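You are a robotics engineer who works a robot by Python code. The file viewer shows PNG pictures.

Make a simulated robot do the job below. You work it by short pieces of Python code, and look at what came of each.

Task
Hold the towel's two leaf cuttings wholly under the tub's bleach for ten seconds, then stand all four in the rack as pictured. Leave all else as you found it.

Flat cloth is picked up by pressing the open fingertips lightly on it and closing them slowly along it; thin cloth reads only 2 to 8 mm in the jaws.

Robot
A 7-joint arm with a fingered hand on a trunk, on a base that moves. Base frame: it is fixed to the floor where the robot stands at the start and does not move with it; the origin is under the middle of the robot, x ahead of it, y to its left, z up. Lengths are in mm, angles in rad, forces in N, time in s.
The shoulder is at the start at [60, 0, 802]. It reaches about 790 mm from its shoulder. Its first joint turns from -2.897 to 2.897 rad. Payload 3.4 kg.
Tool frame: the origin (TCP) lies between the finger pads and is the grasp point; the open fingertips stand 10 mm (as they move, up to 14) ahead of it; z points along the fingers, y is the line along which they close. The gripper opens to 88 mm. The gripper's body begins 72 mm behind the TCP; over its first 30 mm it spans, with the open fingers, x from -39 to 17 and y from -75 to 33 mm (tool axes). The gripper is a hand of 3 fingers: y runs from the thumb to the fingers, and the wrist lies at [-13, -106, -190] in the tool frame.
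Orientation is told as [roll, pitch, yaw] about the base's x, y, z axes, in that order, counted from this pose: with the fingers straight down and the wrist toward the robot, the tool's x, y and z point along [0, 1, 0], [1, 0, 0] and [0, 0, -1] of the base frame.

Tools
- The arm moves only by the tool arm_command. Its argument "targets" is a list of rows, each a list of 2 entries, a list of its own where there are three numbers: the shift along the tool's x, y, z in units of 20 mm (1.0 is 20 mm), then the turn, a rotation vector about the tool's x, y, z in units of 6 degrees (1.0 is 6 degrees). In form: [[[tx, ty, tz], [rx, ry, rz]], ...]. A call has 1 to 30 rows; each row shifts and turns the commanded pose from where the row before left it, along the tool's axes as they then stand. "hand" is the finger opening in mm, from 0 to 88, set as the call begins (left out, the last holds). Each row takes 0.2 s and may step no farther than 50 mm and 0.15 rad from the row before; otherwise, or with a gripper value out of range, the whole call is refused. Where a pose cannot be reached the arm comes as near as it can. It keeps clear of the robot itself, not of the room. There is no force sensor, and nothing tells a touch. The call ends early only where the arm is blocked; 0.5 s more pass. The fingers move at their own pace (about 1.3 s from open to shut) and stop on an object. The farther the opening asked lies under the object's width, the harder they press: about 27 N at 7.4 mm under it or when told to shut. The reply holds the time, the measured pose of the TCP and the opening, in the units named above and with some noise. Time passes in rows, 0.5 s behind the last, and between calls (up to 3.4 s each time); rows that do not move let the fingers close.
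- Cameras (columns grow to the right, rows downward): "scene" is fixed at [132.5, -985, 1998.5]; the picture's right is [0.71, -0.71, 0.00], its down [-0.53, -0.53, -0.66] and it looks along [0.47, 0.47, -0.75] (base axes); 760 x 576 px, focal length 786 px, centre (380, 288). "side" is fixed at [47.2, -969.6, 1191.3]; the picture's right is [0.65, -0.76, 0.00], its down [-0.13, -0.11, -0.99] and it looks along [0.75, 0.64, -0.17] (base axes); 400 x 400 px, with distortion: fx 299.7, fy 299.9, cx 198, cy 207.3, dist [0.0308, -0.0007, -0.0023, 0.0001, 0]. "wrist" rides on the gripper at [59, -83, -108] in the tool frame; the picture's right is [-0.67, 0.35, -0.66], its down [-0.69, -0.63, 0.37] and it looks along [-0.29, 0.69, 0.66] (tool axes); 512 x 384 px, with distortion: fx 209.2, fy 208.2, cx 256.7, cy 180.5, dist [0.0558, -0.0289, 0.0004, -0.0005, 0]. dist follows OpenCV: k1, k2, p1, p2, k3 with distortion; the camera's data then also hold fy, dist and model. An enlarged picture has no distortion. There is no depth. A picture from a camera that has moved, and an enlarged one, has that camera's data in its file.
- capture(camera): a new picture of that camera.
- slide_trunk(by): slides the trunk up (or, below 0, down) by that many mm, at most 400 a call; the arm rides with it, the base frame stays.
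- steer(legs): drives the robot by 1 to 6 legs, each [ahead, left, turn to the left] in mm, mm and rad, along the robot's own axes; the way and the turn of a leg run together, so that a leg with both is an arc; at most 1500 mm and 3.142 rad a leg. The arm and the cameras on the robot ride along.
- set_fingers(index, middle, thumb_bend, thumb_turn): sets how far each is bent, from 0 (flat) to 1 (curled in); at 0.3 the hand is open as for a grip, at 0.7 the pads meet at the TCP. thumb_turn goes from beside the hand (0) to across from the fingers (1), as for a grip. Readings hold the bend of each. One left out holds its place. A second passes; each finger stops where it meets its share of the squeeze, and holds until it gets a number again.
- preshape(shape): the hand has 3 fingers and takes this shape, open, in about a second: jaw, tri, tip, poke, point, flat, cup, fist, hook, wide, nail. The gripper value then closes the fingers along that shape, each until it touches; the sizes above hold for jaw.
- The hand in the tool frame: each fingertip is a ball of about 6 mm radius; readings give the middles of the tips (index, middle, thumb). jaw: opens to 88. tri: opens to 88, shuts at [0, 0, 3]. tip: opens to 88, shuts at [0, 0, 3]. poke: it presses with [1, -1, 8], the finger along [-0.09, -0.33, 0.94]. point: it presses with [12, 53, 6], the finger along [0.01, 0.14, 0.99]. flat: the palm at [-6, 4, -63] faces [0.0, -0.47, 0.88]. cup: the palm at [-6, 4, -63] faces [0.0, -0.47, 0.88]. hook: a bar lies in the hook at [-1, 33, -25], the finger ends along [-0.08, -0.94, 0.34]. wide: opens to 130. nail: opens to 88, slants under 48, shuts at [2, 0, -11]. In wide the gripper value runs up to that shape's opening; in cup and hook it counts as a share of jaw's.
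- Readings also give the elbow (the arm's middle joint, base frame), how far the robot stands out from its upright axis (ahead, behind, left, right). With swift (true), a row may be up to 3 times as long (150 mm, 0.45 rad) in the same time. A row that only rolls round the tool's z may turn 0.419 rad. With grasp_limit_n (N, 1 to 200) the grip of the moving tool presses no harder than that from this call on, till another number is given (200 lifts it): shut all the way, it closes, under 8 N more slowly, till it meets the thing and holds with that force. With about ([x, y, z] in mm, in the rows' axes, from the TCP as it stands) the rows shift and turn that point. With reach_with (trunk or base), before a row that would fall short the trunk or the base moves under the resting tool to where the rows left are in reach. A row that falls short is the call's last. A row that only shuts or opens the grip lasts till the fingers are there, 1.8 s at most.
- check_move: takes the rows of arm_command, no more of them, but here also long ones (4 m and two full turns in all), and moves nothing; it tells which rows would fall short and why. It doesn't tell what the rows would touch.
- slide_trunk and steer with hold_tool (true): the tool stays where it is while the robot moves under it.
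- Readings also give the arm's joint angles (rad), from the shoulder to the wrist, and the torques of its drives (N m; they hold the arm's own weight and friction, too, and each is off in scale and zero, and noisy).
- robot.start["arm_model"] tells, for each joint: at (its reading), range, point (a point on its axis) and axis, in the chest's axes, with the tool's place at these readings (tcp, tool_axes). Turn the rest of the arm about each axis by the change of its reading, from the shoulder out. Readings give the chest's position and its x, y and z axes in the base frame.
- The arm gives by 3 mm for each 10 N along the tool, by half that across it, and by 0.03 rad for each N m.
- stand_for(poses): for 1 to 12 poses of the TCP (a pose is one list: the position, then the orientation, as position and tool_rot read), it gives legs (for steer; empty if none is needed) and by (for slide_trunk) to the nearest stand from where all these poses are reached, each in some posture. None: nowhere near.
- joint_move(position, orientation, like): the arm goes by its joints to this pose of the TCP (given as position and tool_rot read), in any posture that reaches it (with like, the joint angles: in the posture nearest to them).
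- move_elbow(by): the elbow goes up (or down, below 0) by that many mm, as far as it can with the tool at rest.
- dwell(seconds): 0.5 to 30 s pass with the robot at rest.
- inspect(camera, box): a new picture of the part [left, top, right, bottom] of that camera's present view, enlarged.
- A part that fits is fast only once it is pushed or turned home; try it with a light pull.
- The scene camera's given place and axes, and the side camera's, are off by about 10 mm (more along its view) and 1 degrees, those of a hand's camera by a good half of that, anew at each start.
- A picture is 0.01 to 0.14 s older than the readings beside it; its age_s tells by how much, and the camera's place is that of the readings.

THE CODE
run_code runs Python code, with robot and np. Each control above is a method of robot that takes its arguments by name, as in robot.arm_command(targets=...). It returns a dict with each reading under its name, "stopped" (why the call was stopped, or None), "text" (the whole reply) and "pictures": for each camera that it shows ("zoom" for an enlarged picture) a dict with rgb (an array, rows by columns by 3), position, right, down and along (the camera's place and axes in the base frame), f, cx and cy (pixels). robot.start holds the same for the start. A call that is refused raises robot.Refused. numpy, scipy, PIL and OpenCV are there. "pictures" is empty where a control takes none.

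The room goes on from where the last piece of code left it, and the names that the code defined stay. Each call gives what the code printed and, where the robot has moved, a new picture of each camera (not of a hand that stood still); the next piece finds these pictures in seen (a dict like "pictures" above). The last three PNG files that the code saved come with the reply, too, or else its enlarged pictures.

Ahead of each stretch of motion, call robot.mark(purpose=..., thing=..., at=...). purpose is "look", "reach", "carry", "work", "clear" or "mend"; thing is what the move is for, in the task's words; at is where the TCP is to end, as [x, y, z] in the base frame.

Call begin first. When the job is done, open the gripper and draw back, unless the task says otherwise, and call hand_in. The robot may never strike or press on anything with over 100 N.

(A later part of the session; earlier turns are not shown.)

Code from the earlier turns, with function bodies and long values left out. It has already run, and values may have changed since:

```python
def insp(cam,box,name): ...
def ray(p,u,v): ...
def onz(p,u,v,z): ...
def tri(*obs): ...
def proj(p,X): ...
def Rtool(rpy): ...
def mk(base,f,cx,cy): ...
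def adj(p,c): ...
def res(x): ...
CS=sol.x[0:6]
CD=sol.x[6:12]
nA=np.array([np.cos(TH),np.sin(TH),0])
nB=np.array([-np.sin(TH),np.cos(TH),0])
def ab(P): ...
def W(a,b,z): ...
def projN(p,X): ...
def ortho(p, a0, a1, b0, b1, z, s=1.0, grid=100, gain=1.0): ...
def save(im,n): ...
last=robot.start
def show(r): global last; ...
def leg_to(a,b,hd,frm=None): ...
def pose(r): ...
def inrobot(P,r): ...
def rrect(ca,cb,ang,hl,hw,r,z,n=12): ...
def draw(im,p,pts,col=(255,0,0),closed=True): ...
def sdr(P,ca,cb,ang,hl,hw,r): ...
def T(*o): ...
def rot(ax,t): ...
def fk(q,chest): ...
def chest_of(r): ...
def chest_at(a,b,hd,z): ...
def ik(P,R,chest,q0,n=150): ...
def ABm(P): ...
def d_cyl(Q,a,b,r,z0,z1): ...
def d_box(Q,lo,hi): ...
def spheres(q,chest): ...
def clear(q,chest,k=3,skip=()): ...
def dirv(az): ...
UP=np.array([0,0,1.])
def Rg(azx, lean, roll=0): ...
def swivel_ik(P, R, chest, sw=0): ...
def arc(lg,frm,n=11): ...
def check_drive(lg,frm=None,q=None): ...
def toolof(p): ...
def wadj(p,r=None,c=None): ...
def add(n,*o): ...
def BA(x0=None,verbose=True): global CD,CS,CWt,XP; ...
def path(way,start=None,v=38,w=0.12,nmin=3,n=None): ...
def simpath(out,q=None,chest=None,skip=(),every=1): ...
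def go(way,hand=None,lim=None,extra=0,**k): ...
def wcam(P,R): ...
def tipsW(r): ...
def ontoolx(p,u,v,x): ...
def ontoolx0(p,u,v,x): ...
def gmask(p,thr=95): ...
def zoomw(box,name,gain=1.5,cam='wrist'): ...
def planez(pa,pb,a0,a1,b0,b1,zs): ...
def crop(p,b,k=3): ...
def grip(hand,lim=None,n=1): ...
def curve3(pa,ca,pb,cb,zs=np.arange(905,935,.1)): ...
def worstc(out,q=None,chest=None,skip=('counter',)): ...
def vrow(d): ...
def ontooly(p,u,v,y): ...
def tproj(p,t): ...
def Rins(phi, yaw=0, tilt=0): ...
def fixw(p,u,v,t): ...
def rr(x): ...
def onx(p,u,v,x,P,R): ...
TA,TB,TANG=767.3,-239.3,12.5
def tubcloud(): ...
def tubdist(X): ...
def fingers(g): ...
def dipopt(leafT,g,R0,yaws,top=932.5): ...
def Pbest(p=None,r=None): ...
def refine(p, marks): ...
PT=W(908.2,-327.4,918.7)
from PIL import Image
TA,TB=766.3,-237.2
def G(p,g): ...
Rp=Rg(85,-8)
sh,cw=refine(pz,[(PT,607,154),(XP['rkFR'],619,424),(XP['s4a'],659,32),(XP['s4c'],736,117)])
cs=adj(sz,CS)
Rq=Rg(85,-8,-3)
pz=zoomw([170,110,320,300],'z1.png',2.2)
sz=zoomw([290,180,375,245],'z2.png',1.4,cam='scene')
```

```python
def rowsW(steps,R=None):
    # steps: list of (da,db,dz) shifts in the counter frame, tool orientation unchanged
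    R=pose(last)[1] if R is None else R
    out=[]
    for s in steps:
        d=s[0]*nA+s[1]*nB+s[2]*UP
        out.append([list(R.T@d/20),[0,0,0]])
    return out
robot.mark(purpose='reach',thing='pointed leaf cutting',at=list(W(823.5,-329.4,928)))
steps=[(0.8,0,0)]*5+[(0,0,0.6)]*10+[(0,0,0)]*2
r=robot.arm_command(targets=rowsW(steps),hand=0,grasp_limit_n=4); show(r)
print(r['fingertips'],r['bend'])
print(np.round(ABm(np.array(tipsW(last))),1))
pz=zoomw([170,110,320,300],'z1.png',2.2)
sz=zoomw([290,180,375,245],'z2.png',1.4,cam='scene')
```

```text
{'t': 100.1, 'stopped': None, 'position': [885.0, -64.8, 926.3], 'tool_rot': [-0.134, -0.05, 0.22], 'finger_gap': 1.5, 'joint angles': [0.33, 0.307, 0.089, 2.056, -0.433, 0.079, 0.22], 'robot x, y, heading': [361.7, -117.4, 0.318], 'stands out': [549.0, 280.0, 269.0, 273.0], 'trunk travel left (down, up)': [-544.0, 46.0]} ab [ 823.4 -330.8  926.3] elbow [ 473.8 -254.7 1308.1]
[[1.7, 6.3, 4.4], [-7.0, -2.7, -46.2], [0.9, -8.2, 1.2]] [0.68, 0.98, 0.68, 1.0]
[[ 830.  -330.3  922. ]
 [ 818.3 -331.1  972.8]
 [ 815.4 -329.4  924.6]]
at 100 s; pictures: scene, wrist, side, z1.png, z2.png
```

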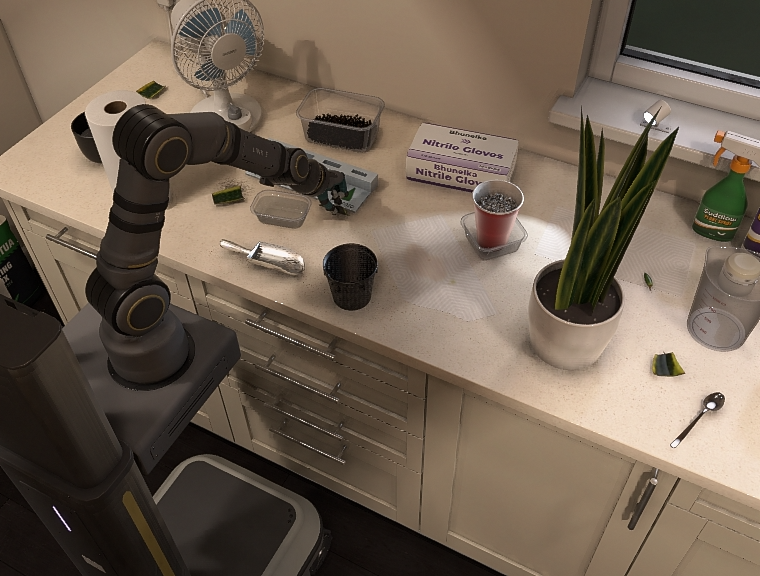

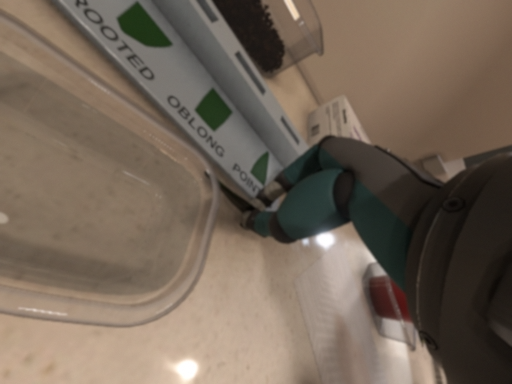

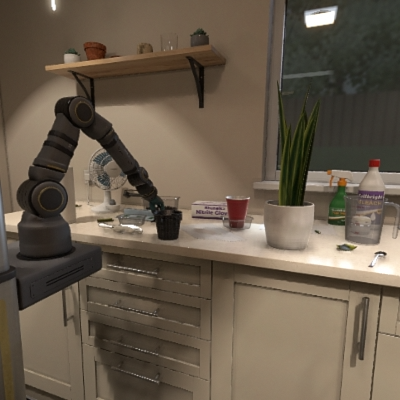

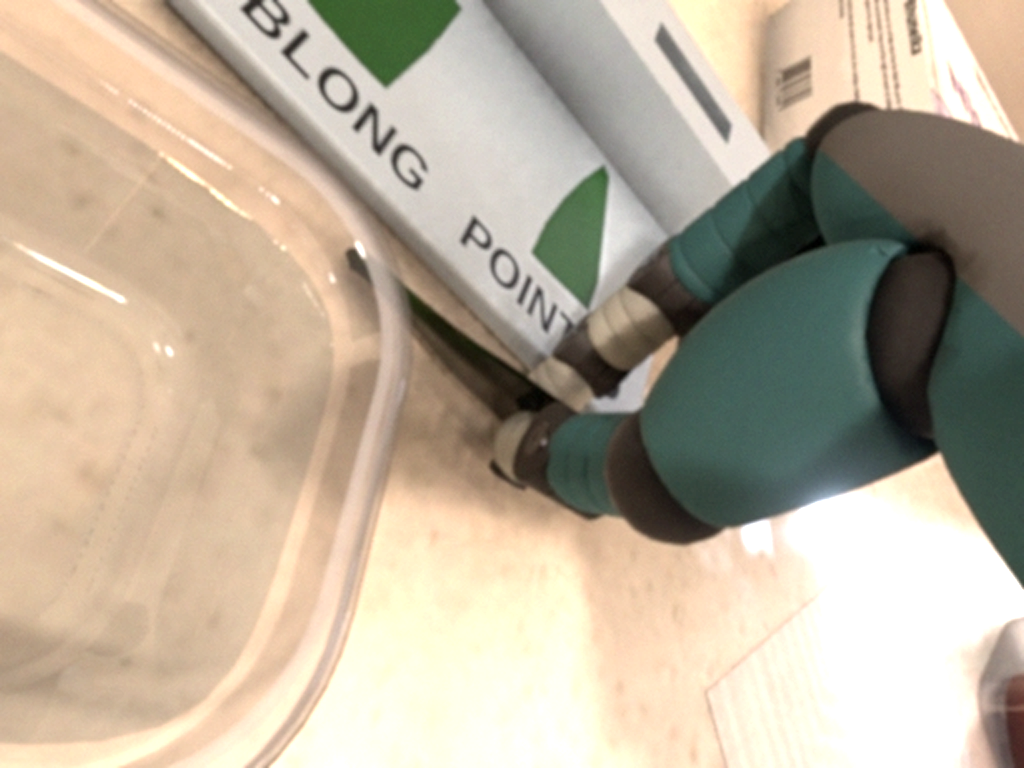

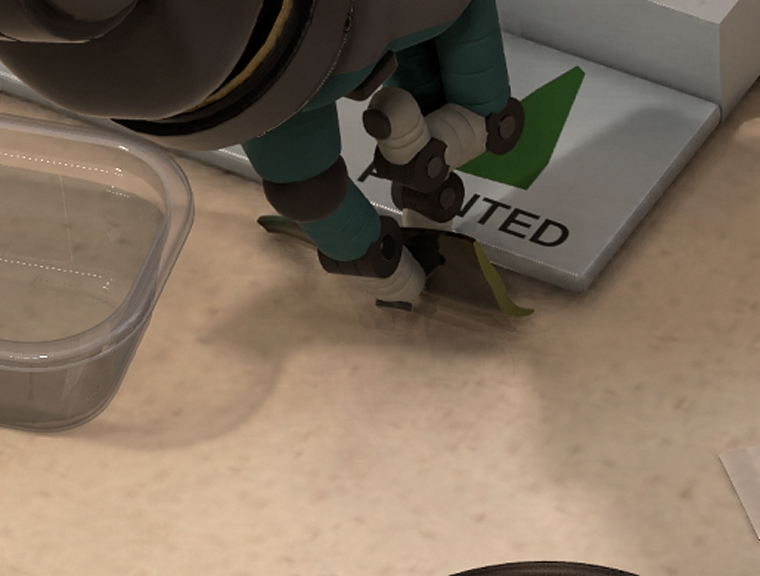

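```python
sh,cw=refine(pz,[(PT,604,166),(XP['s4a'],654,41),(XP['s4c'],732,126)])
cs=adj(sz,CS)
print('tip',T((cw,349,255),(cs,258,222)))
Pb=Pbest(pz); print('Pbest',np.round(ab(Pb),1),sh)
for z in (911.5,913): print('basebottom',np.round(ab(onz(cs,533,312,z)),1))
for z in (941,943,945): print('basetop',np.round(ab(onz(cs,474,238,z)),1))
dz=zoomw([130,195,185,230],'z3.png',1.4,cam='side')
pz2=zoomw([195,150,285,240],'z1.png',3.0)
sz2=zoomw([308,195,358,228],'z2.png',1.8,cam='scene')
```

```text
shift [0.6 0.1 1.1] res [ 0.3  0.3  0.  -0.1 -0.2 -0.3]
tip (array([ 830.4, -284.6,  914.4]), [0.1, 0.1])
Pbest [ 823.9 -329.7  927. ] [0.6 0.3 1.1]
basebottom [ 835.5 -354.9  911.5]
basebottom [ 834.1 -355.8  913. ]
basetop [ 823.6 -347.7  941. ]
basetop [ 821.7 -348.9  943. ]
basetop [ 819.8 -350.1  945. ]
at 100 s; pictures: z3.png, z1.png, z2.png
```

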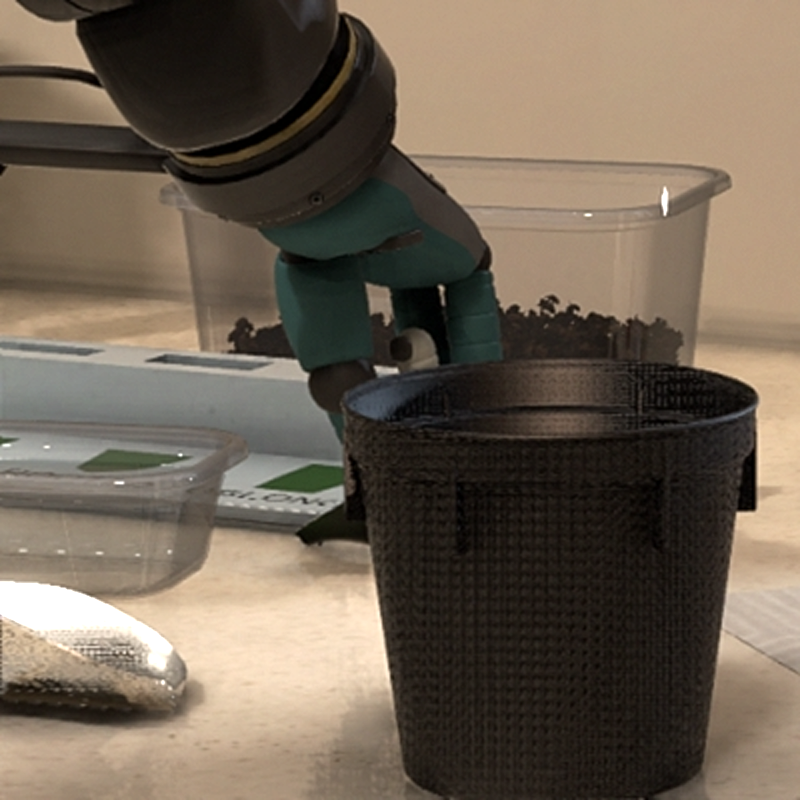

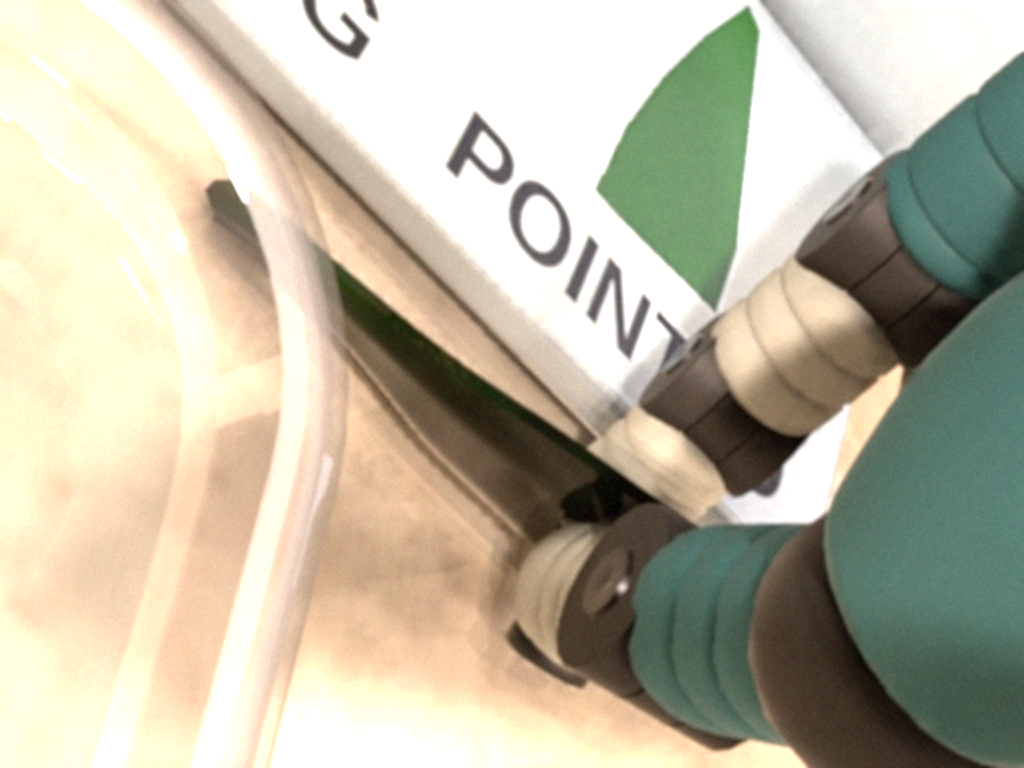

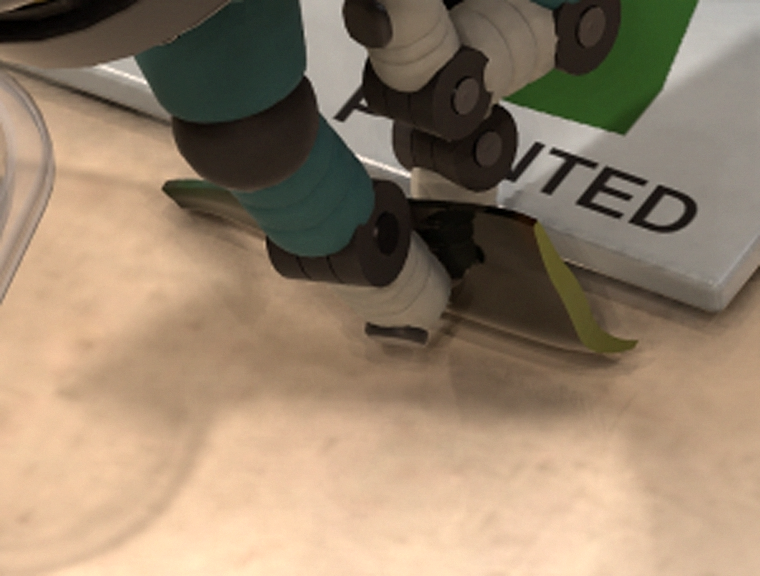

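```python
# earlier rocked state (same zoom box): heights of base corners
br=ab(onz(cs,551,291,913.5)); 
for z in (926,928,930,932):
    bl=ab(onz(cs,470,325,z)); print(z,np.round(br,1),np.round(bl,1),round(np.linalg.norm(bl-br),1))
Rc=pose(last)[1]; Pc=W(823.9,-329.7,927)
tipL=W(830.4,-284.6,914.4); bb=W(835,-355.3,912); bt=W(822.7,-348.3,942)
bm=(bb+bt)/2; eL=(tipL-bm); Lg=np.linalg.norm(eL); eL/=Lg
eW=bt-bb; eW-=eL*(eW@eL); Wd=np.linalg.norm(eW); eW/=Wd; eN=np.cross(eL,eW)
if eN@nA<0: eN=-eN
print(Lg,Wd,np.round(Rc.T@eL,2),np.round(Rc.T@eW,2),np.round(Rc.T@eN,2),np.round(Rc.T@(bm-Pc),1))
def pointed_pts():
    pts=[]
    for s,w in [(0,16.5),(10,15.8),(20,14.7),(30,13),(40,10.7),(50,7.7),(60,4.5),(68,2.5)]:
        for t in np.linspace(-1,1,9):
            pts.append((s,w*t,-6.5*(w/16.5)*(1-t*t)))
    return np.array(pts)
LP=pointed_pts()
leafW=bm+LP[:,:1]*eL+LP[:,1:2]*eW+LP[:,2:3]*eN
leafT=(leafW-Pc)@Rc
print(np.round(ABm(leafW)[[0,4,8,18,22,26,63,71]],1))
print(np.round(leafT[[0,4,8,18,22,26,63,71]],1))
print(tubdist(np.array([W(TA,TB,930),W(TA+25,TB,930),W(TA,TB,960)])))
```

```text
926 [ 841.7 -356.3  913.5] [ 811.8 -352.5  926. ] 32.6
928 [ 841.7 -356.3  913.5] [ 810.  -353.7  928. ] 34.9
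930 [ 841.7 -356.3  913.5] [ 808.2 -354.8  930. ] 37.4
932 [ 841.7 -356.3  913.5] [ 806.4 -356.   932. ] 39.9
68.38861381838355 33.153282091814404 [ 1.  -0.1  0.1] [ 0.  -0.3 -0.9] [ 0.1  0.9 -0.3] [-21.3   6.9   3.2]
[[ 835.  -354.8  912. ]
 [ 822.8 -352.1  924.6]
 [ 822.7 -348.8  942. ]
 [ 834.8 -334.8  909.9]
 [ 823.9 -332.4  921.2]
 [ 823.8 -329.5  936.7]
 [ 831.3 -285.4  912.2]
 [ 829.5 -284.5  916.7]]
[[-21.7  12.5  18.7]
 [-21.9   0.8   5.4]
 [-21.    1.3 -12.3]
 [ -1.7  10.4  18. ]
 [ -1.9  -0.    6.1]
 [ -1.1   0.4  -9.6]
 [ 46.4   2.7   8.8]
 [ 46.5   1.    4.1]]
[17.5  5.9 36.1]
at 100 s; pictures: none, as the robot has not moved
```

```python
from scipy.optimize import minimize
def tubloc(X):
    Q=ABm(X); c,s=np.cos(np.radians(90+TANG)),np.sin(np.radians(90+TANG))
    da,db=Q[:,0]-TA,Q[:,1]-TB
    return np.c_[da*c+db*s,-da*s+db*c,Q[:,2]]
def wallin(l,w,z):
    t=np.clip((z-912.5)/33.5,0,1); hl=46+7.5*t; hw=26+7.5*t; r=14+7*t
    qx=np.abs(l)-(hl-r); qy=np.abs(w)-(hw-r)
    return -(np.hypot(np.maximum(qx,0),np.maximum(qy,0))+np.minimum(np.maximum(qx,qy),0)-r)
def tubclear(X):
    # clearance of points from the walls (floor ignored), for things inside/above the tub
    Q=tubloc(X); d=wallin(Q[:,0],Q[:,1],Q[:,2]); h=Q[:,2]-946
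    return np.where(h<=0,d*0.975,np.where(d>0,np.hypot(d,h),np.where(d>-5.5,h,np.hypot(h,d+5.5))))
def fing2(gt,gi):
    A,B=fingers(gt),fingers(gi); F=B.copy(); F[:21]=A[:21]; F[-1]=A[-1]; return F
piv=np.array([0,0,3.])
def dipstate(a,b,az,lean,roll=-3):
    # leaf keeps its present attitude to the ground (turned to the new azimuth); the hand leans about the pinch
    R0=Rg(az,-8,-3); R=Rg(az,lean,roll); C=W(a,b,925.8)
    L1=C+(leafT-piv)@R0.T
    e0=L1[0]; e1=L1[63]; ax=(e1-e0); ax[2]=0; ax/=np.linalg.norm(ax)
    Rr=rot(ax,np.radians(38)); 
    L2=e0+(L1-e0)@Rr.T
    if L2[8,2]>L1[8,2] or (L2[8]-L1[8])@R0[:,1]>0: L2=e0+(L1-e0)@Rr
    L2=L2+R0[:,1]*1.0
    F1=fing2(1.5,1.5); F2=fing2(24,1.5)
    X1=C+(F1[:,:3]-piv)@R.T; X2=C-UP*3+(F2[:,:3]-piv)@R.T
    return [tubclear(L1).min(),tubclear(L2).min(),(tubclear(X1)-F1[:,3]).min(),(tubclear(X2)-F2[:,3]).min()],L2[:,2].max()
for lean in (-8,-20,-30,-40):
    for az in (60,68,76,84,92,102,112,122,132,140):
        best=None
        for x0 in ([TA,TB],[TA+3,TB-12]):
            res=minimize(lambda x:-min(dipstate(x[0],x[1],az,lean)[0]),x0,method='Nelder-Mead',options=dict(xatol=.1,fatol=.02,initial_simplex=[x0,[x0[0]+4,x0[1]],[x0[0],x0[1]+4]]))
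            if best is None or res.fun<best.fun: best=res
        c,top=dipstate(*best.x,az,lean)
        print(lean,az,np.round(best.x,1),np.round(c,1),round(top,1))
```

```text
-8 60 [ 760.1 -237.8] [-0.4 -1.2  7.9 -1.2] 930.2
-8 68 [ 765.6 -245.9] [ 0.5 -0.4  9.7 -0.4] 930.2
-8 76 [ 769.4 -245.5] [1.9 0.9 8.4 0.9] 930.2
-8 84 [ 773.3 -246.1] [3.8 2.7 5.2 2.7] 930.2
-8 92 [ 773.6 -241. ] [5.5 4.9 4.3 2.7] 930.2
-8 102 [ 774.9 -246.7] [6.3 5.4 4.4 1.9] 930.2
-8 112 [ 774.2 -243.5] [3.1 2.1 4.2 1.7] 930.2
-8 122 [ 773.4 -248.7] [1.5 0.6 5.3 0.6] 930.2
-8 132 [ 770.7 -246.6] [0.9 0.1 7.3 0.1] 930.2
-8 140 [ 769.1 -246.4] [ 0.7 -0.   9.1  0.5] 930.2
-20 60 [ 760.  -238.2] [-0.3 -1.1  9.9  1. ] 930.2
-20 68 [ 765.  -247.7] [1.5 0.6 8.7 0.6] 930.2
-20 76 [ 769.  -247.2] [2.6 1.7 5.6 1.7] 930.2
-20 84 [ 772.1 -247.6] [5.3 4.3 3.9 2.2] 930.2
-20 92 [ 772.2 -240.9] [5.9 5.5 3.5 2. ] 930.2
-20 102 [ 775.6 -248.6] [5.2 4.4 3.8 1.9] 930.2
-20 112 [ 774. -239.] [2.2 1.3 4.5 1.3] 930.2
-20 122 [ 774.  -245.9] [ 0.4 -0.5  6.1 -0.5] 930.2
-20 132 [ 770.3 -237.2] [-0.6 -1.5  7.8 -1.5] 930.2
-20 140 [ 771.3 -248.7] [-0.9 -1.7  7.  -1.7] 930.2
-30 60 [ 760.  -238.2] [-0.3 -1.1  7.1  0.7] 930.2
-30 68 [ 764.4 -247.5] [2.1 1.2 5.6 1.2] 930.2
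-30 76 [ 766.9 -241.2] [3.  2.2 3.  2. ] 930.2
-30 84 [ 768.3 -238. ] [3.  2.6 2.4 1.3] 930.2
-30 92 [ 770.6 -239.1] [4.7 4.4 2.2 1.1] 930.2
-30 102 [ 773.6 -240.4] [5.8 5.7 2.5 1.4] 930.2
-30 112 [ 774.3 -237. ] [1.6 0.6 3.9 0.6] 930.2
-30 122 [ 774.4 -243. ] [-0.6 -1.5  5.9 -1.5] 930.2
-30 132 [ 773.8 -246.8] [-1.9 -2.8  5.6 -2.8] 930.2
-30 140 [ 772.5 -247. ] [-2.4 -3.2  4.4 -3.2] 930.2
-40 60 [ 760.  -238.2] [-0.3 -1.1  1.8  0.2] 930.2
-40 68 [ 763.4 -246.7] [2.8 1.3 1.6 0.2] 930.2
-40 76 [ 765.4 -247.2] [6.  4.6 1.7 0.2] 930.2
-40 84 [ 768.6 -248.6] [ 7.9  7.6  1.4 -0.1] 930.2
-40 92 [ 768.6 -235.7] [1.4 1.2 1.3 0.1] 930.2
-40 102 [ 772.7 -239. ] [4.2 4.1 1.6 0.5] 930.2
-40 112 [ 777.1 -245.6] [ 0.7 -0.3  2.4 -0.3] 930.2
-40 122 [ 773.5 -232.6] [-1.9 -2.8  4.9 -2.8] 930.2
-40 132 [ 775.1 -243.5] [-3.9 -4.7  3.2 -4.7] 930.2
-40 140 [ 771.4 -231. ] [-4.8 -5.5  1.9 -5.5] 930.2
at 100 s; pictures: none, as the robot has not moved
```

```python
for lean in (-8,-14):
  for roll in (-9,-3,3):
    for az in (84,88,92):
        best=None
        for x0 in ([TA+6,TB-8],[TA+3,TB-12]):
            res=minimize(lambda x:-min(dipstate(x[0],x[1],az,lean,roll)[0]),x0,method='Nelder-Mead',options=dict(xatol=.1,fatol=.02,initial_simplex=[x0,[x0[0]+4,x0[1]],[x0[0],x0[1]+4]]))
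            if best is None or res.fun<best.fun: best=res
        c,top=dipstate(*best.x,az,lean,roll)
        print(lean,roll,az,np.round(best.x,1),np.round(c,1),round(top,1))
Rd=Rg(86,-8,-3)
way=[(W(824,-329,962),Rd),(W(805,-295,974),Rd),(W(778,-255,972),Rd),(W(773,-245,958),Rd),(W(773,-245,936),Rd)]
rows,out=path(way,v=22)
print(len(rows)); print(worstc(out,skip=('counter','tub','rack')))
for P,R in out:
    F=fing2(1.5,1.5); X=P+F[:,:3]@R.T; L=P+leafT@R.T
    Q=tubloc(L); d=wallin(Q[:,0],Q[:,1],Q[:,2])
    print(np.round(ab(P)),round((np.abs(tubdist(X))-F[:,3]).min(),1),round(np.abs(tubdist(L)).min(),1))
```

```text
-8 -9 84 [ 774.6 -245.7] [2.4 1.4 6.9 1.4] 930.2
-8 -9 88 [ 776.7 -245.9] [3.4 2.4 5.4 2.4] 930.2
-8 -9 92 [ 777.6 -243.4] [4.4 2.9 4.2 2.9] 930.2
-8 -3 84 [ 773.2 -245.5] [3.8 2.7 5.2 2.7] 930.2
-8 -3 88 [ 774.5 -246.5] [5.6 4.6 4.4 3. ] 930.2
-8 -3 92 [ 774.2 -243.8] [7.3 6.2 4.3 2.7] 930.2
-8 3 84 [ 771.3 -249.4] [6.4 5.4 4.3 2.6] 930.2
-8 3 88 [ 770.1 -242.3] [6.9 6.3 4.  2.2] 930.2
-8 3 92 [ 770.7 -245.3] [10.5  9.8  3.6  1.6] 930.2
-14 -9 84 [ 774.2 -245.9] [2.9 1.9 6.2 1.9] 930.2
-14 -9 88 [ 776.4 -246. ] [3.7 2.7 4.6 2.7] 930.2
-14 -9 92 [ 776.9 -243. ] [4.8 3.5 4.  2.8] 930.2
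-14 -3 84 [ 773.4 -248.4] [4.2 3.2 4.3 2.8] 930.2
-14 -3 88 [ 773.7 -246.7] [6.4 5.4 4.1 2.6] 930.2
-14 -3 92 [ 773.6 -243.4] [7.4 6.7 3.9 2.5] 930.2
-14 3 84 [ 768.7 -241.8] [5.9 5.2 3.7 2.1] 930.2
-14 3 88 [ 770.3 -246.3] [9.5 8.5 3.5 1.9] 930.2
-14 3 92 [ 771.1 -248.1] [8.7 8.6 3.6 1.6] 930.2
9
((41, 'scoop', 22), np.float64(0.1), array([ 0.2,  0.1,  0.2,  2.3, -1.3,  0.2,  1.3]))
[ 824. -331.  938.] 26.8 28.8
[ 824. -330.  957.] 34.7 21.7
[ 820. -321.  968.] 34.4 17.9
[ 807. -298.  974.] 19.7 12.5
[ 793. -278.  974.] 18.8 10.4
[ 780. -259.  972.] 23.5 11.8
[ 773. -245.  959.] 18.1 12.0
[ 773. -245.  943.] 11.6 8.7
[ 773. -245.  936.] 8.5 6.1
at 100 s; pictures: none, as the robot has not moved
```

```python
Rd=Rg(88,-8,-3)
robot.mark(purpose='carry',thing='pointed leaf cutting into the bleach tub',at=list(W(774.3,-246,926)))
way=[(W(824,-329,962),Rd),(W(805,-295,974),Rd),(W(779,-256,972),Rd),(W(774.3,-246,958),Rd),(W(774.3,-246,935),Rd)]
r=go(way,start=(W(823.9,-329.7,927),pose(last)[1]),v=20)
pz=zoomw([100,60,340,330],'z1.png',1.8)
sz=zoomw([240,170,325,240],'z2.png',1.4,cam='scene')
dz=zoomw([108,200,158,235],'z3.png',1.4,cam='side')
```

```text
{'t': 103.2, 'stopped': None, 'position': [812.0, 0.7, 934.8], 'tool_rot': [-0.139, -0.053, 0.278], 'finger_gap': 2.0, 'joint angles': [0.271, 0.098, 0.246, 2.311, -1.328, 0.141, 1.239], 'robot x, y, heading': [361.7, -117.4, 0.318], 'stands out': [499.0, 280.0, 269.0, 273.0], 'trunk travel left (down, up)': [-544.0, 46.0]} ab [ 773.8 -246.2  934.8] elbow [ 423.6 -229.5 1327.8]
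miss [-0.5 -0.2 -0.2] [ 0.  -0.   0.2] tips [[1.5, 4.4, 2.2], [-7.0, -2.7, -46.2], [0.9, -8.2, 1.2]] [0.7, 0.98, 0.68, 1.0]
at 103 s; pictures: scene, wrist, side, z1.png, z2.png, z3.png
```

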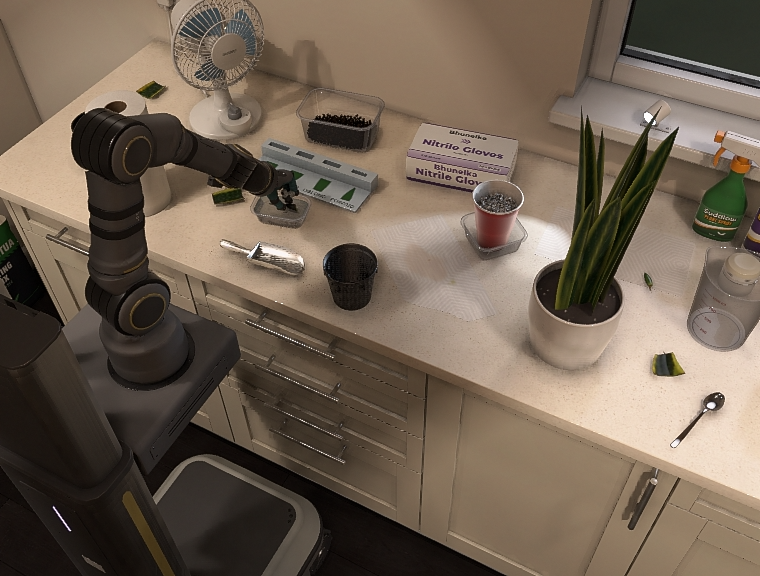

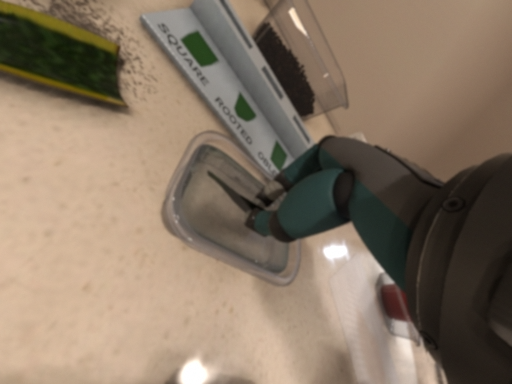

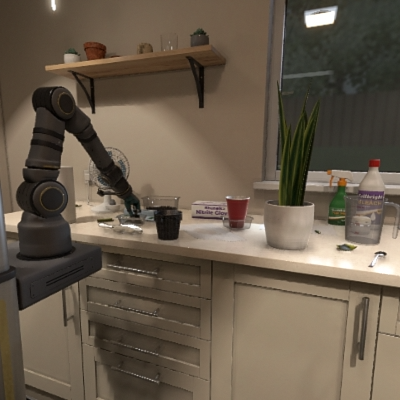

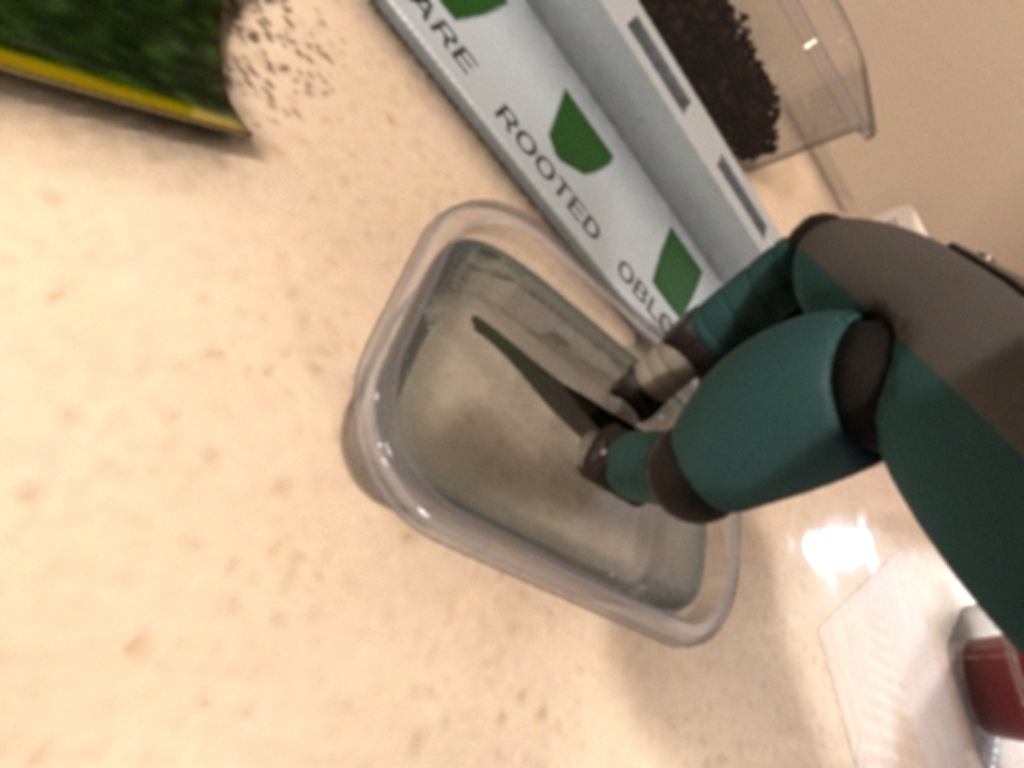

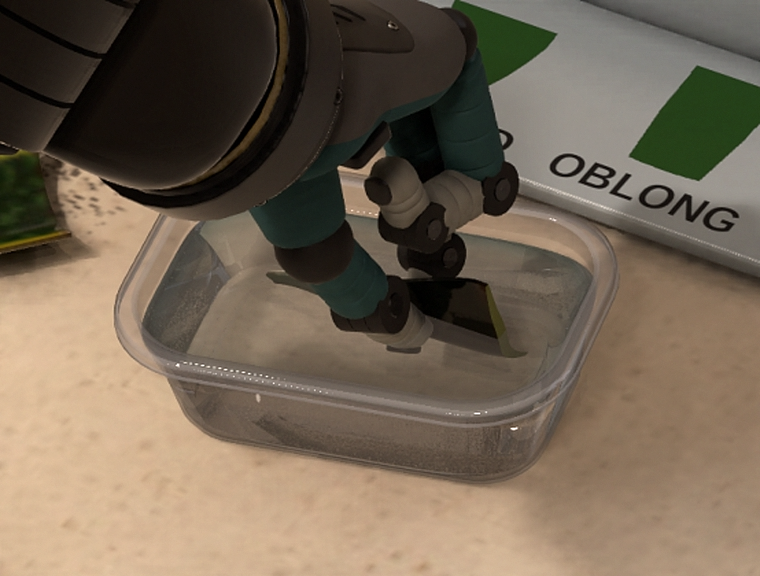

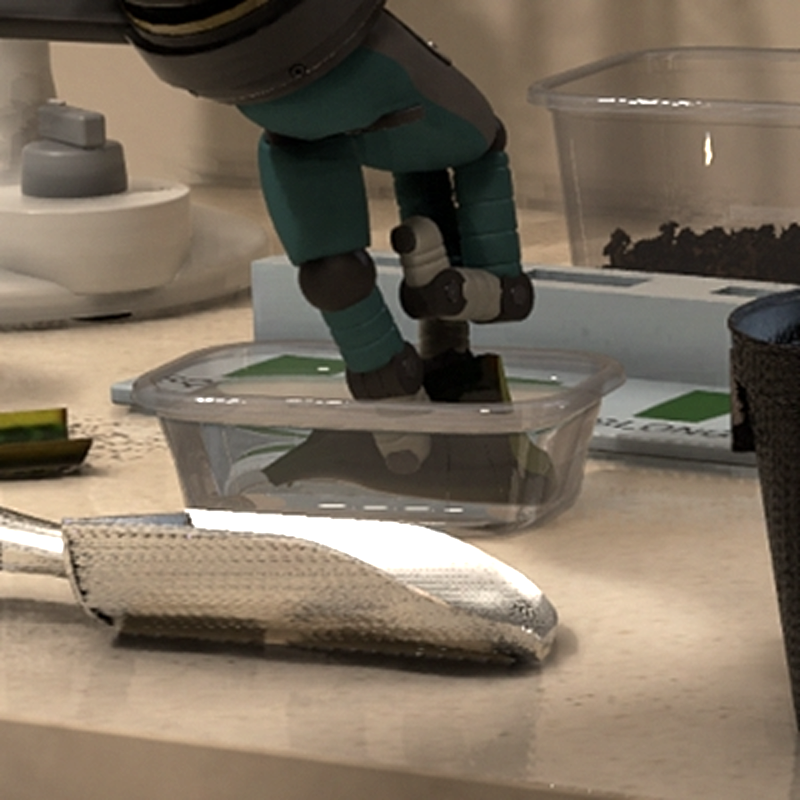

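```python
cs=adj(sz,CS); cd=adj(dz,CD)
sh,cw=refine(pz,[(XP['s2a'],628,26),(XP['s2c'],690,103),(XP['s3a'],717,163),(XP['s3c'],767,229)])
Pb=Pbest(pz); print(np.round(ab(Pb),1),np.round(sh,1))
print('top corner',T((cs,487,284),(cd,501,355)))
Rn=pose(last)[1]; L=Pb+leafT@Rn.T
print(np.round(ABm(L)[[0,2,3,4,5,6,8,71]],1))
im=G(sz,1.4); 
draw(im,cs,L[:9],(255,0,0),False); draw(im,cs,L[8::9],(255,0,0),False); draw(im,cs,L[0::9],(255,0,0),False)
draw(im,cs,rrect(TA,TB,TANG,58.5,39,26,946),(0,0,255))
draw(im,cs,rrect(TA,TB,TANG,51,31,19,935),(0,255,0))
Image.fromarray(im).resize((1520,1152),Image.LANCZOS).save('a1.png')
im=G(dz,1.4); draw(im,cd,L[:9],(255,0,0),False); draw(im,cd,L[8::9],(255,0,0),False); draw(im,cd,L[0::9],(255,0,0),False)
draw(im,cd,rrect(TA,TB,TANG,58.5,39,26,946),(0,0,255))
draw(im,cd,rrect(TA,TB,TANG,51,31,19,935),(0,255,0))
Image.fromarray(im[250:600,100:700]).resize((1500,875),Image.LANCZOS).save('a2.png')
```

```text
shift [ 1.3 -0.1  1. ] res [ 0.5 -0.4 -0.2 -0.2 -0.2  1.6 -0.1 -1.1]
[ 773.9 -245.7  934.9] [1.3 0.3 1. ]
top corner (array([ 775.3, -267.1,  952.9]), [0.2, 0.2])
[[ 786.5 -270.1  920.1]
 [ 778.8 -269.3  925.7]
 [ 776.1 -268.8  929. ]
 [ 774.2 -268.1  932.6]
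 [ 772.9 -267.4  936.5]
 [ 772.5 -266.6  940.7]
 [ 773.8 -264.8  950.1]
 [ 776.9 -200.3  924.5]]
at 103 s; pictures: a1.png, a2.png
```

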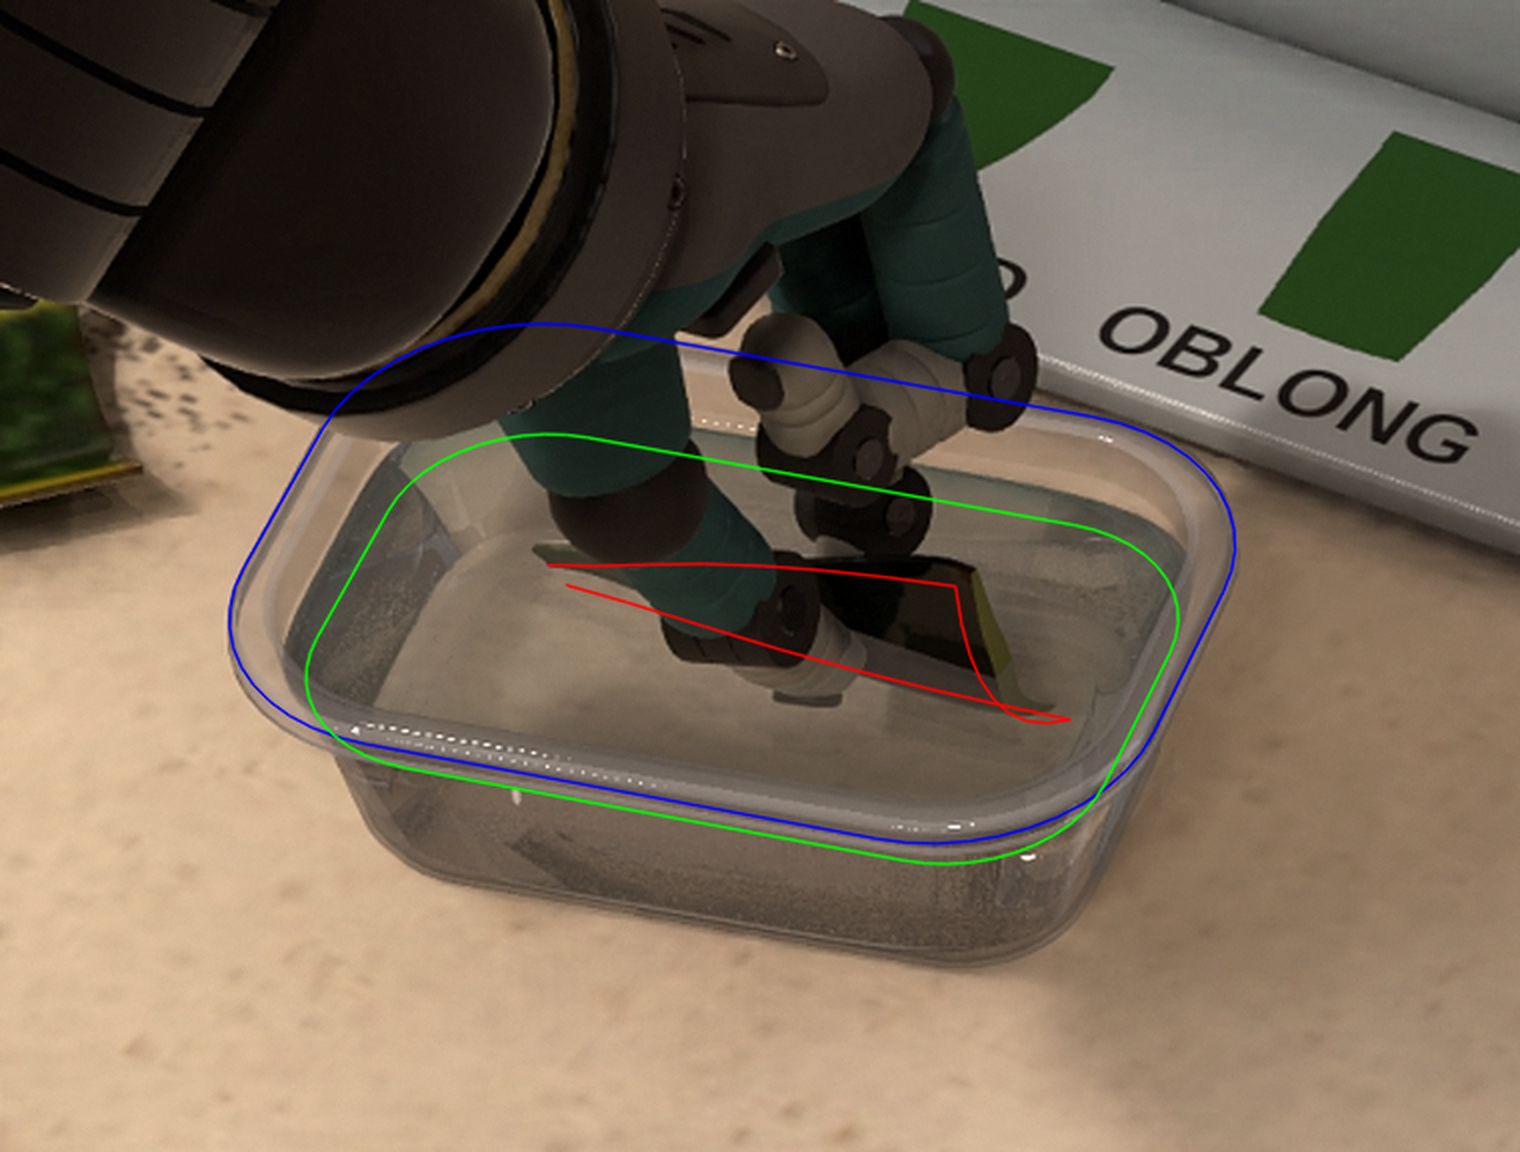

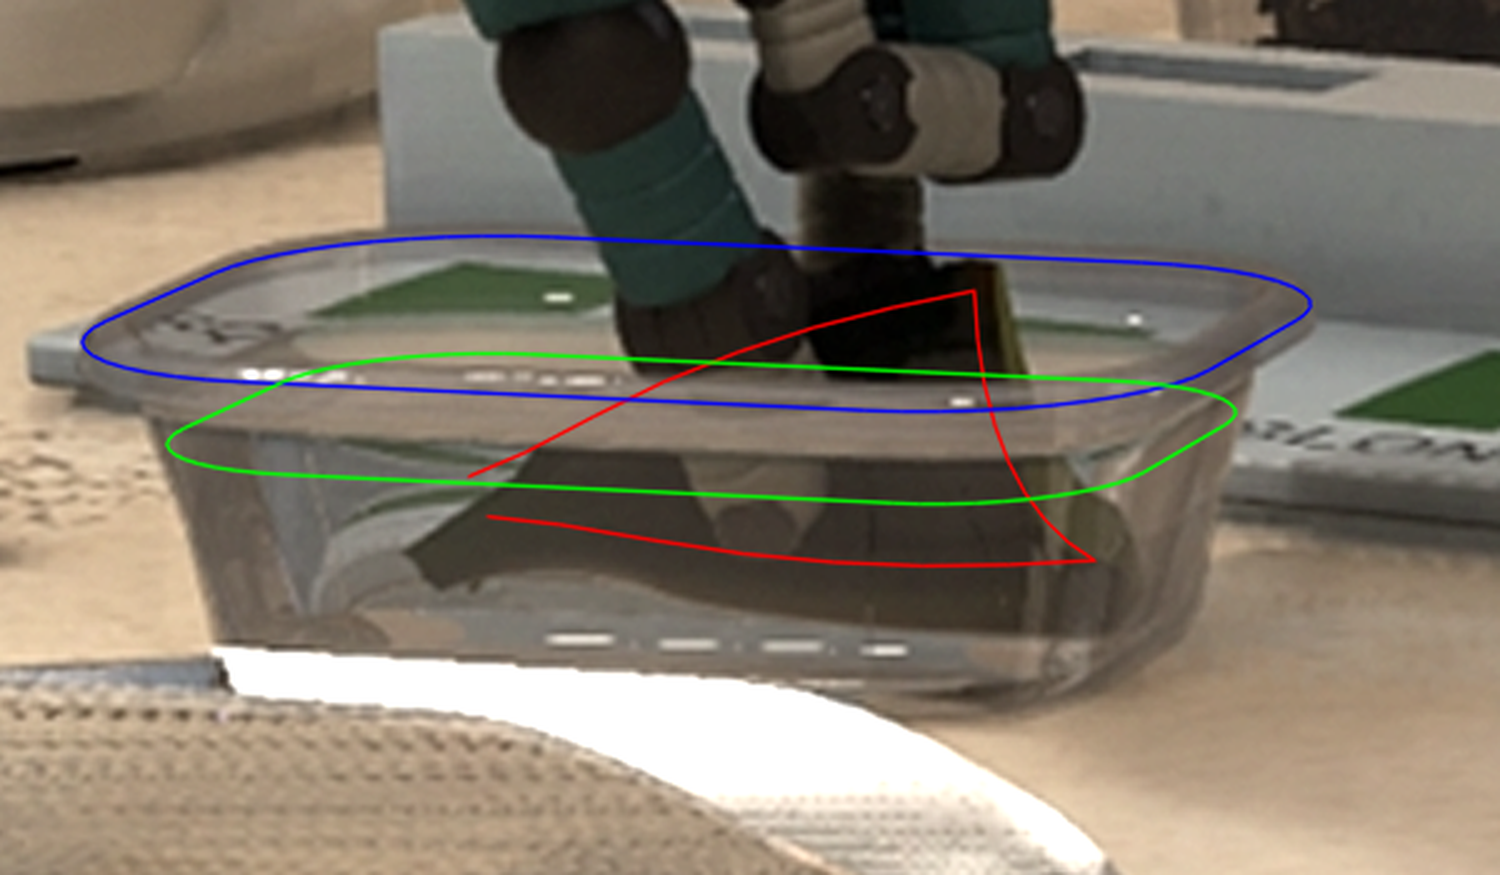

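```python
robot.mark(purpose='work',thing='hold the pointed leaf cutting under the bleach',at=list(W(774.3,-246,925.7)))
r=robot.arm_command(targets=rowsW([(0.2,0,-2.2)]*3)); show(r)
r=robot.set_fingers(thumb_bend=0.60); show(r); print(r['fingertips'],r['bend'])
pz=zoomw([170,120,310,280],'z1.png',2.2)
sz=zoomw([245,180,320,235],'z2.png',1.6,cam='scene')
dz=zoomw([108,200,158,235],'z3.png',1.6,cam='side')
```

```text
{'t': 104.5, 'stopped': None, 'position': [813.0, 0.4, 930.0], 'tool_rot': [-0.134, -0.052, 0.276], 'finger_gap': 2.0, 'joint angles': [0.253, 0.117, 0.223, 2.309, -1.454, 0.138, 1.363], 'robot x, y, heading': [361.7, -117.4, 0.318], 'stands out': [501.0, 280.0, 269.0, 273.0], 'trunk travel left (down, up)': [-544.0, 46.0]} ab [ 774.6 -246.8  930. ] elbow [ 430.8 -230.4 1326. ]
{'t': 105.9, 'stopped': None, 'position': [813.9, 0.9, 929.3], 'tool_rot': [-0.138, -0.051, 0.275], 'finger_gap': 3.5, 'joint angles': [0.251, 0.119, 0.222, 2.309, -1.459, 0.136, 1.368], 'robot x, y, heading': [361.7, -117.4, 0.318], 'stands out': [501.0, 280.0, 269.0, 273.0], 'trunk travel left (down, up)': [-544.0, 46.0]} ab [ 775.6 -246.6  929.3] elbow [ 430.8 -230.4 1326. ]
[[2.5, 0.7, 3.2], [-7.0, -2.7, -46.2], [-0.1, -18.2, 2.1]] [0.7, 0.98, 0.6, 1.0]
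at 106 s; pictures: scene, wrist, side, z1.png, z2.png, z3.png
```

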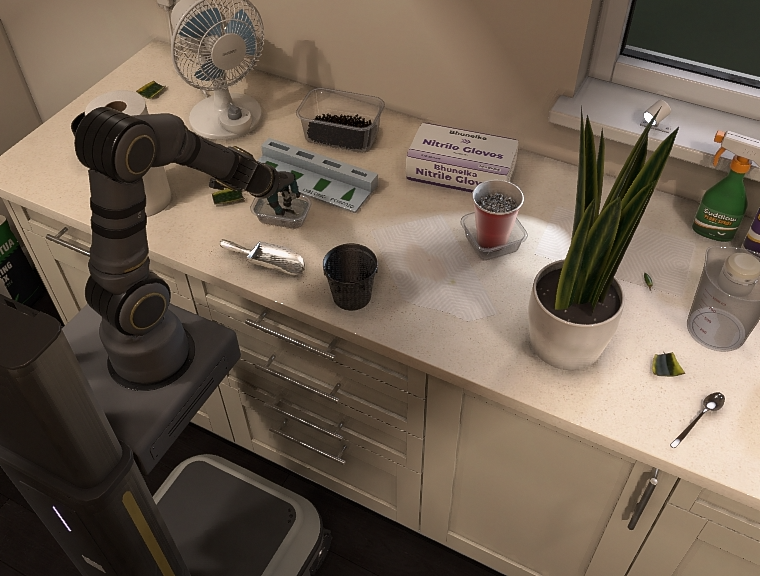

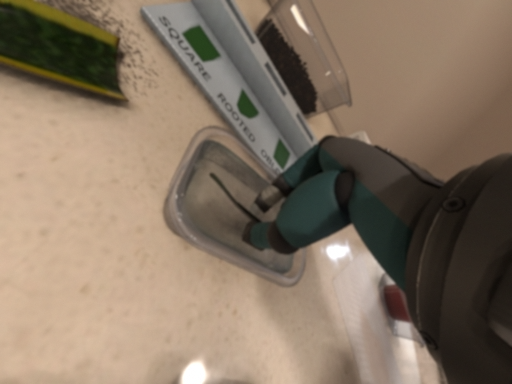

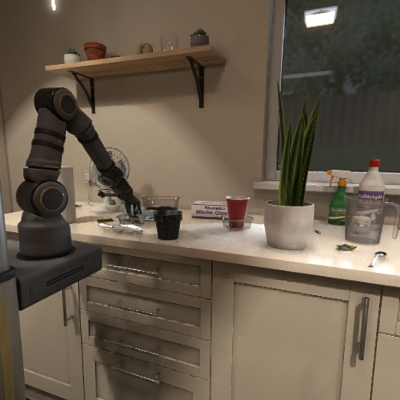

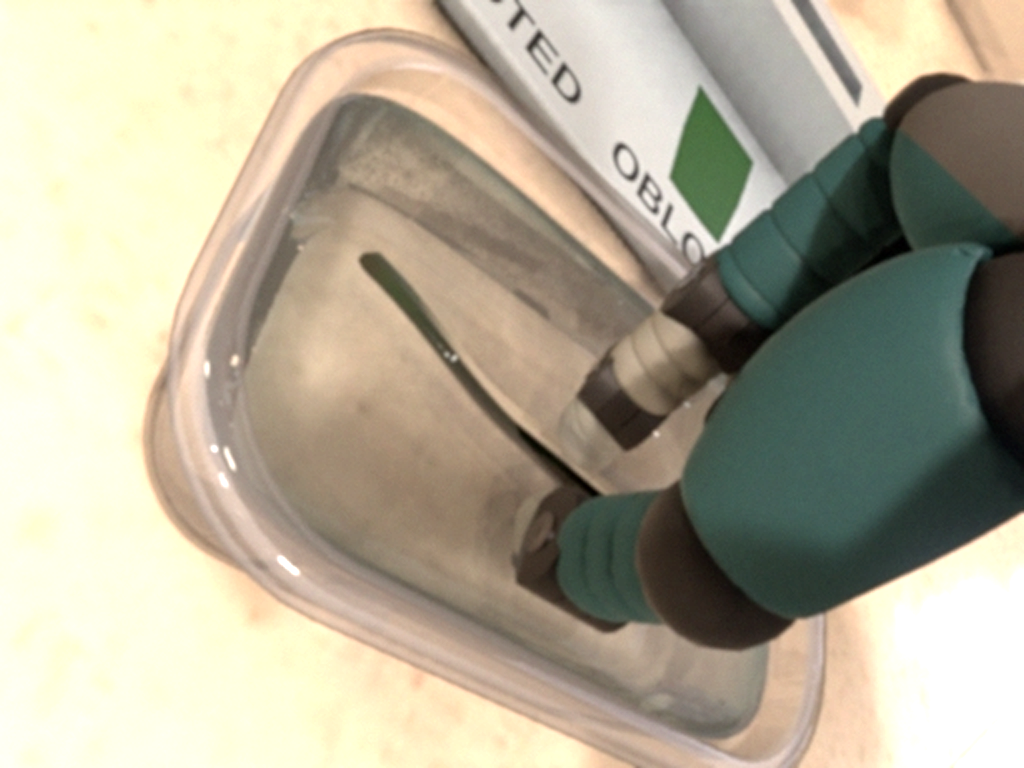

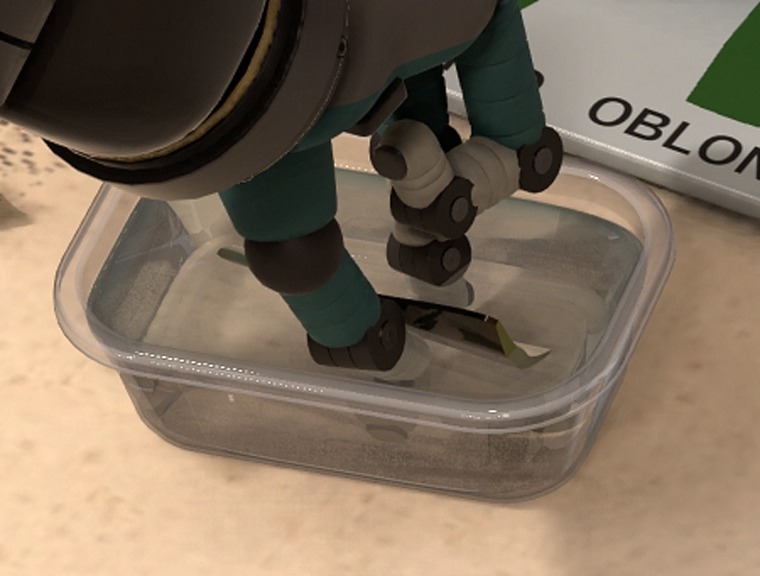

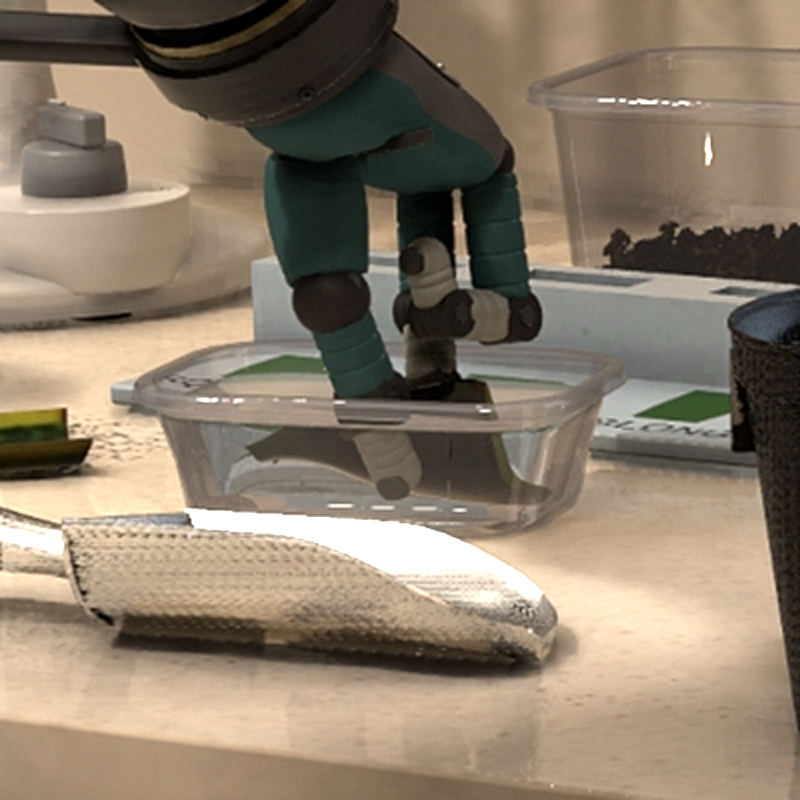

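```python
cs=adj(sz,CS); cd=adj(dz,CD)
sh,cw=refine(pz,[(XP['s3c'],861,93)])
Pb=Pbest(pz); print(np.round(ab(Pb),1),np.round(sh,1))
print('top corner',T((cs,497,320),(cd,487,382)))
def refr(cam,u,v,zs=938.0,n=1.33):
    X0=onz(cam,u,v,zs); d=X0-np.array(cam['position']); d/=np.linalg.norm(d)
    h=d.copy(); h[2]=0; h/=n; return X0,np.array([h[0],h[1],-np.sqrt(1-h@h)])
def trir(obs,zs=938.0,n=1.33):
    A=np.zeros((3,3)); b=np.zeros(3); L=[]
    for c,u,v in obs:
        X0,d=refr(c,u,v,zs,n); M=np.eye(3)-np.outer(d,d); A+=M; b+=M@X0; L.append((X0,M))
    X=np.linalg.solve(A,b); return np.round(ab(X),1),[round(float(np.linalg.norm(M@(X-X0))),1) for X0,M in L]
print('tip refr',trir([(cs,219,251),(cw,368,258)]),'plain',T((cs,219,251),(cw,368,258)))
print(np.round(ABm(np.array(tipsW(last))),1))
sz2=zoomw([268,198,308,228],'z2.png',2.0,cam='scene')
dz2=zoomw([118,215,148,235],'z3.png',2.0,cam='side')
```

```text
shift [1.  0.8 1.9] res [ 0.1 -0.2]
[ 775.4 -246.4  929.4] [0.8 1.1 1.9]
top corner (array([ 762.4, -271.3,  948.6]), [0.2, 0.2])
tip refr (array([ 768.9, -199.9,  929.4]), [0.7, 0.7]) plain (array([ 768.9, -199.8,  932.7]), [0.5, 0.5])
[[ 776.6 -244.6  925.8]
 [ 770.5 -247.   975.8]
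 [ 757.6 -246.4  926.3]]
at 106 s; pictures: z2.png, z3.png
```

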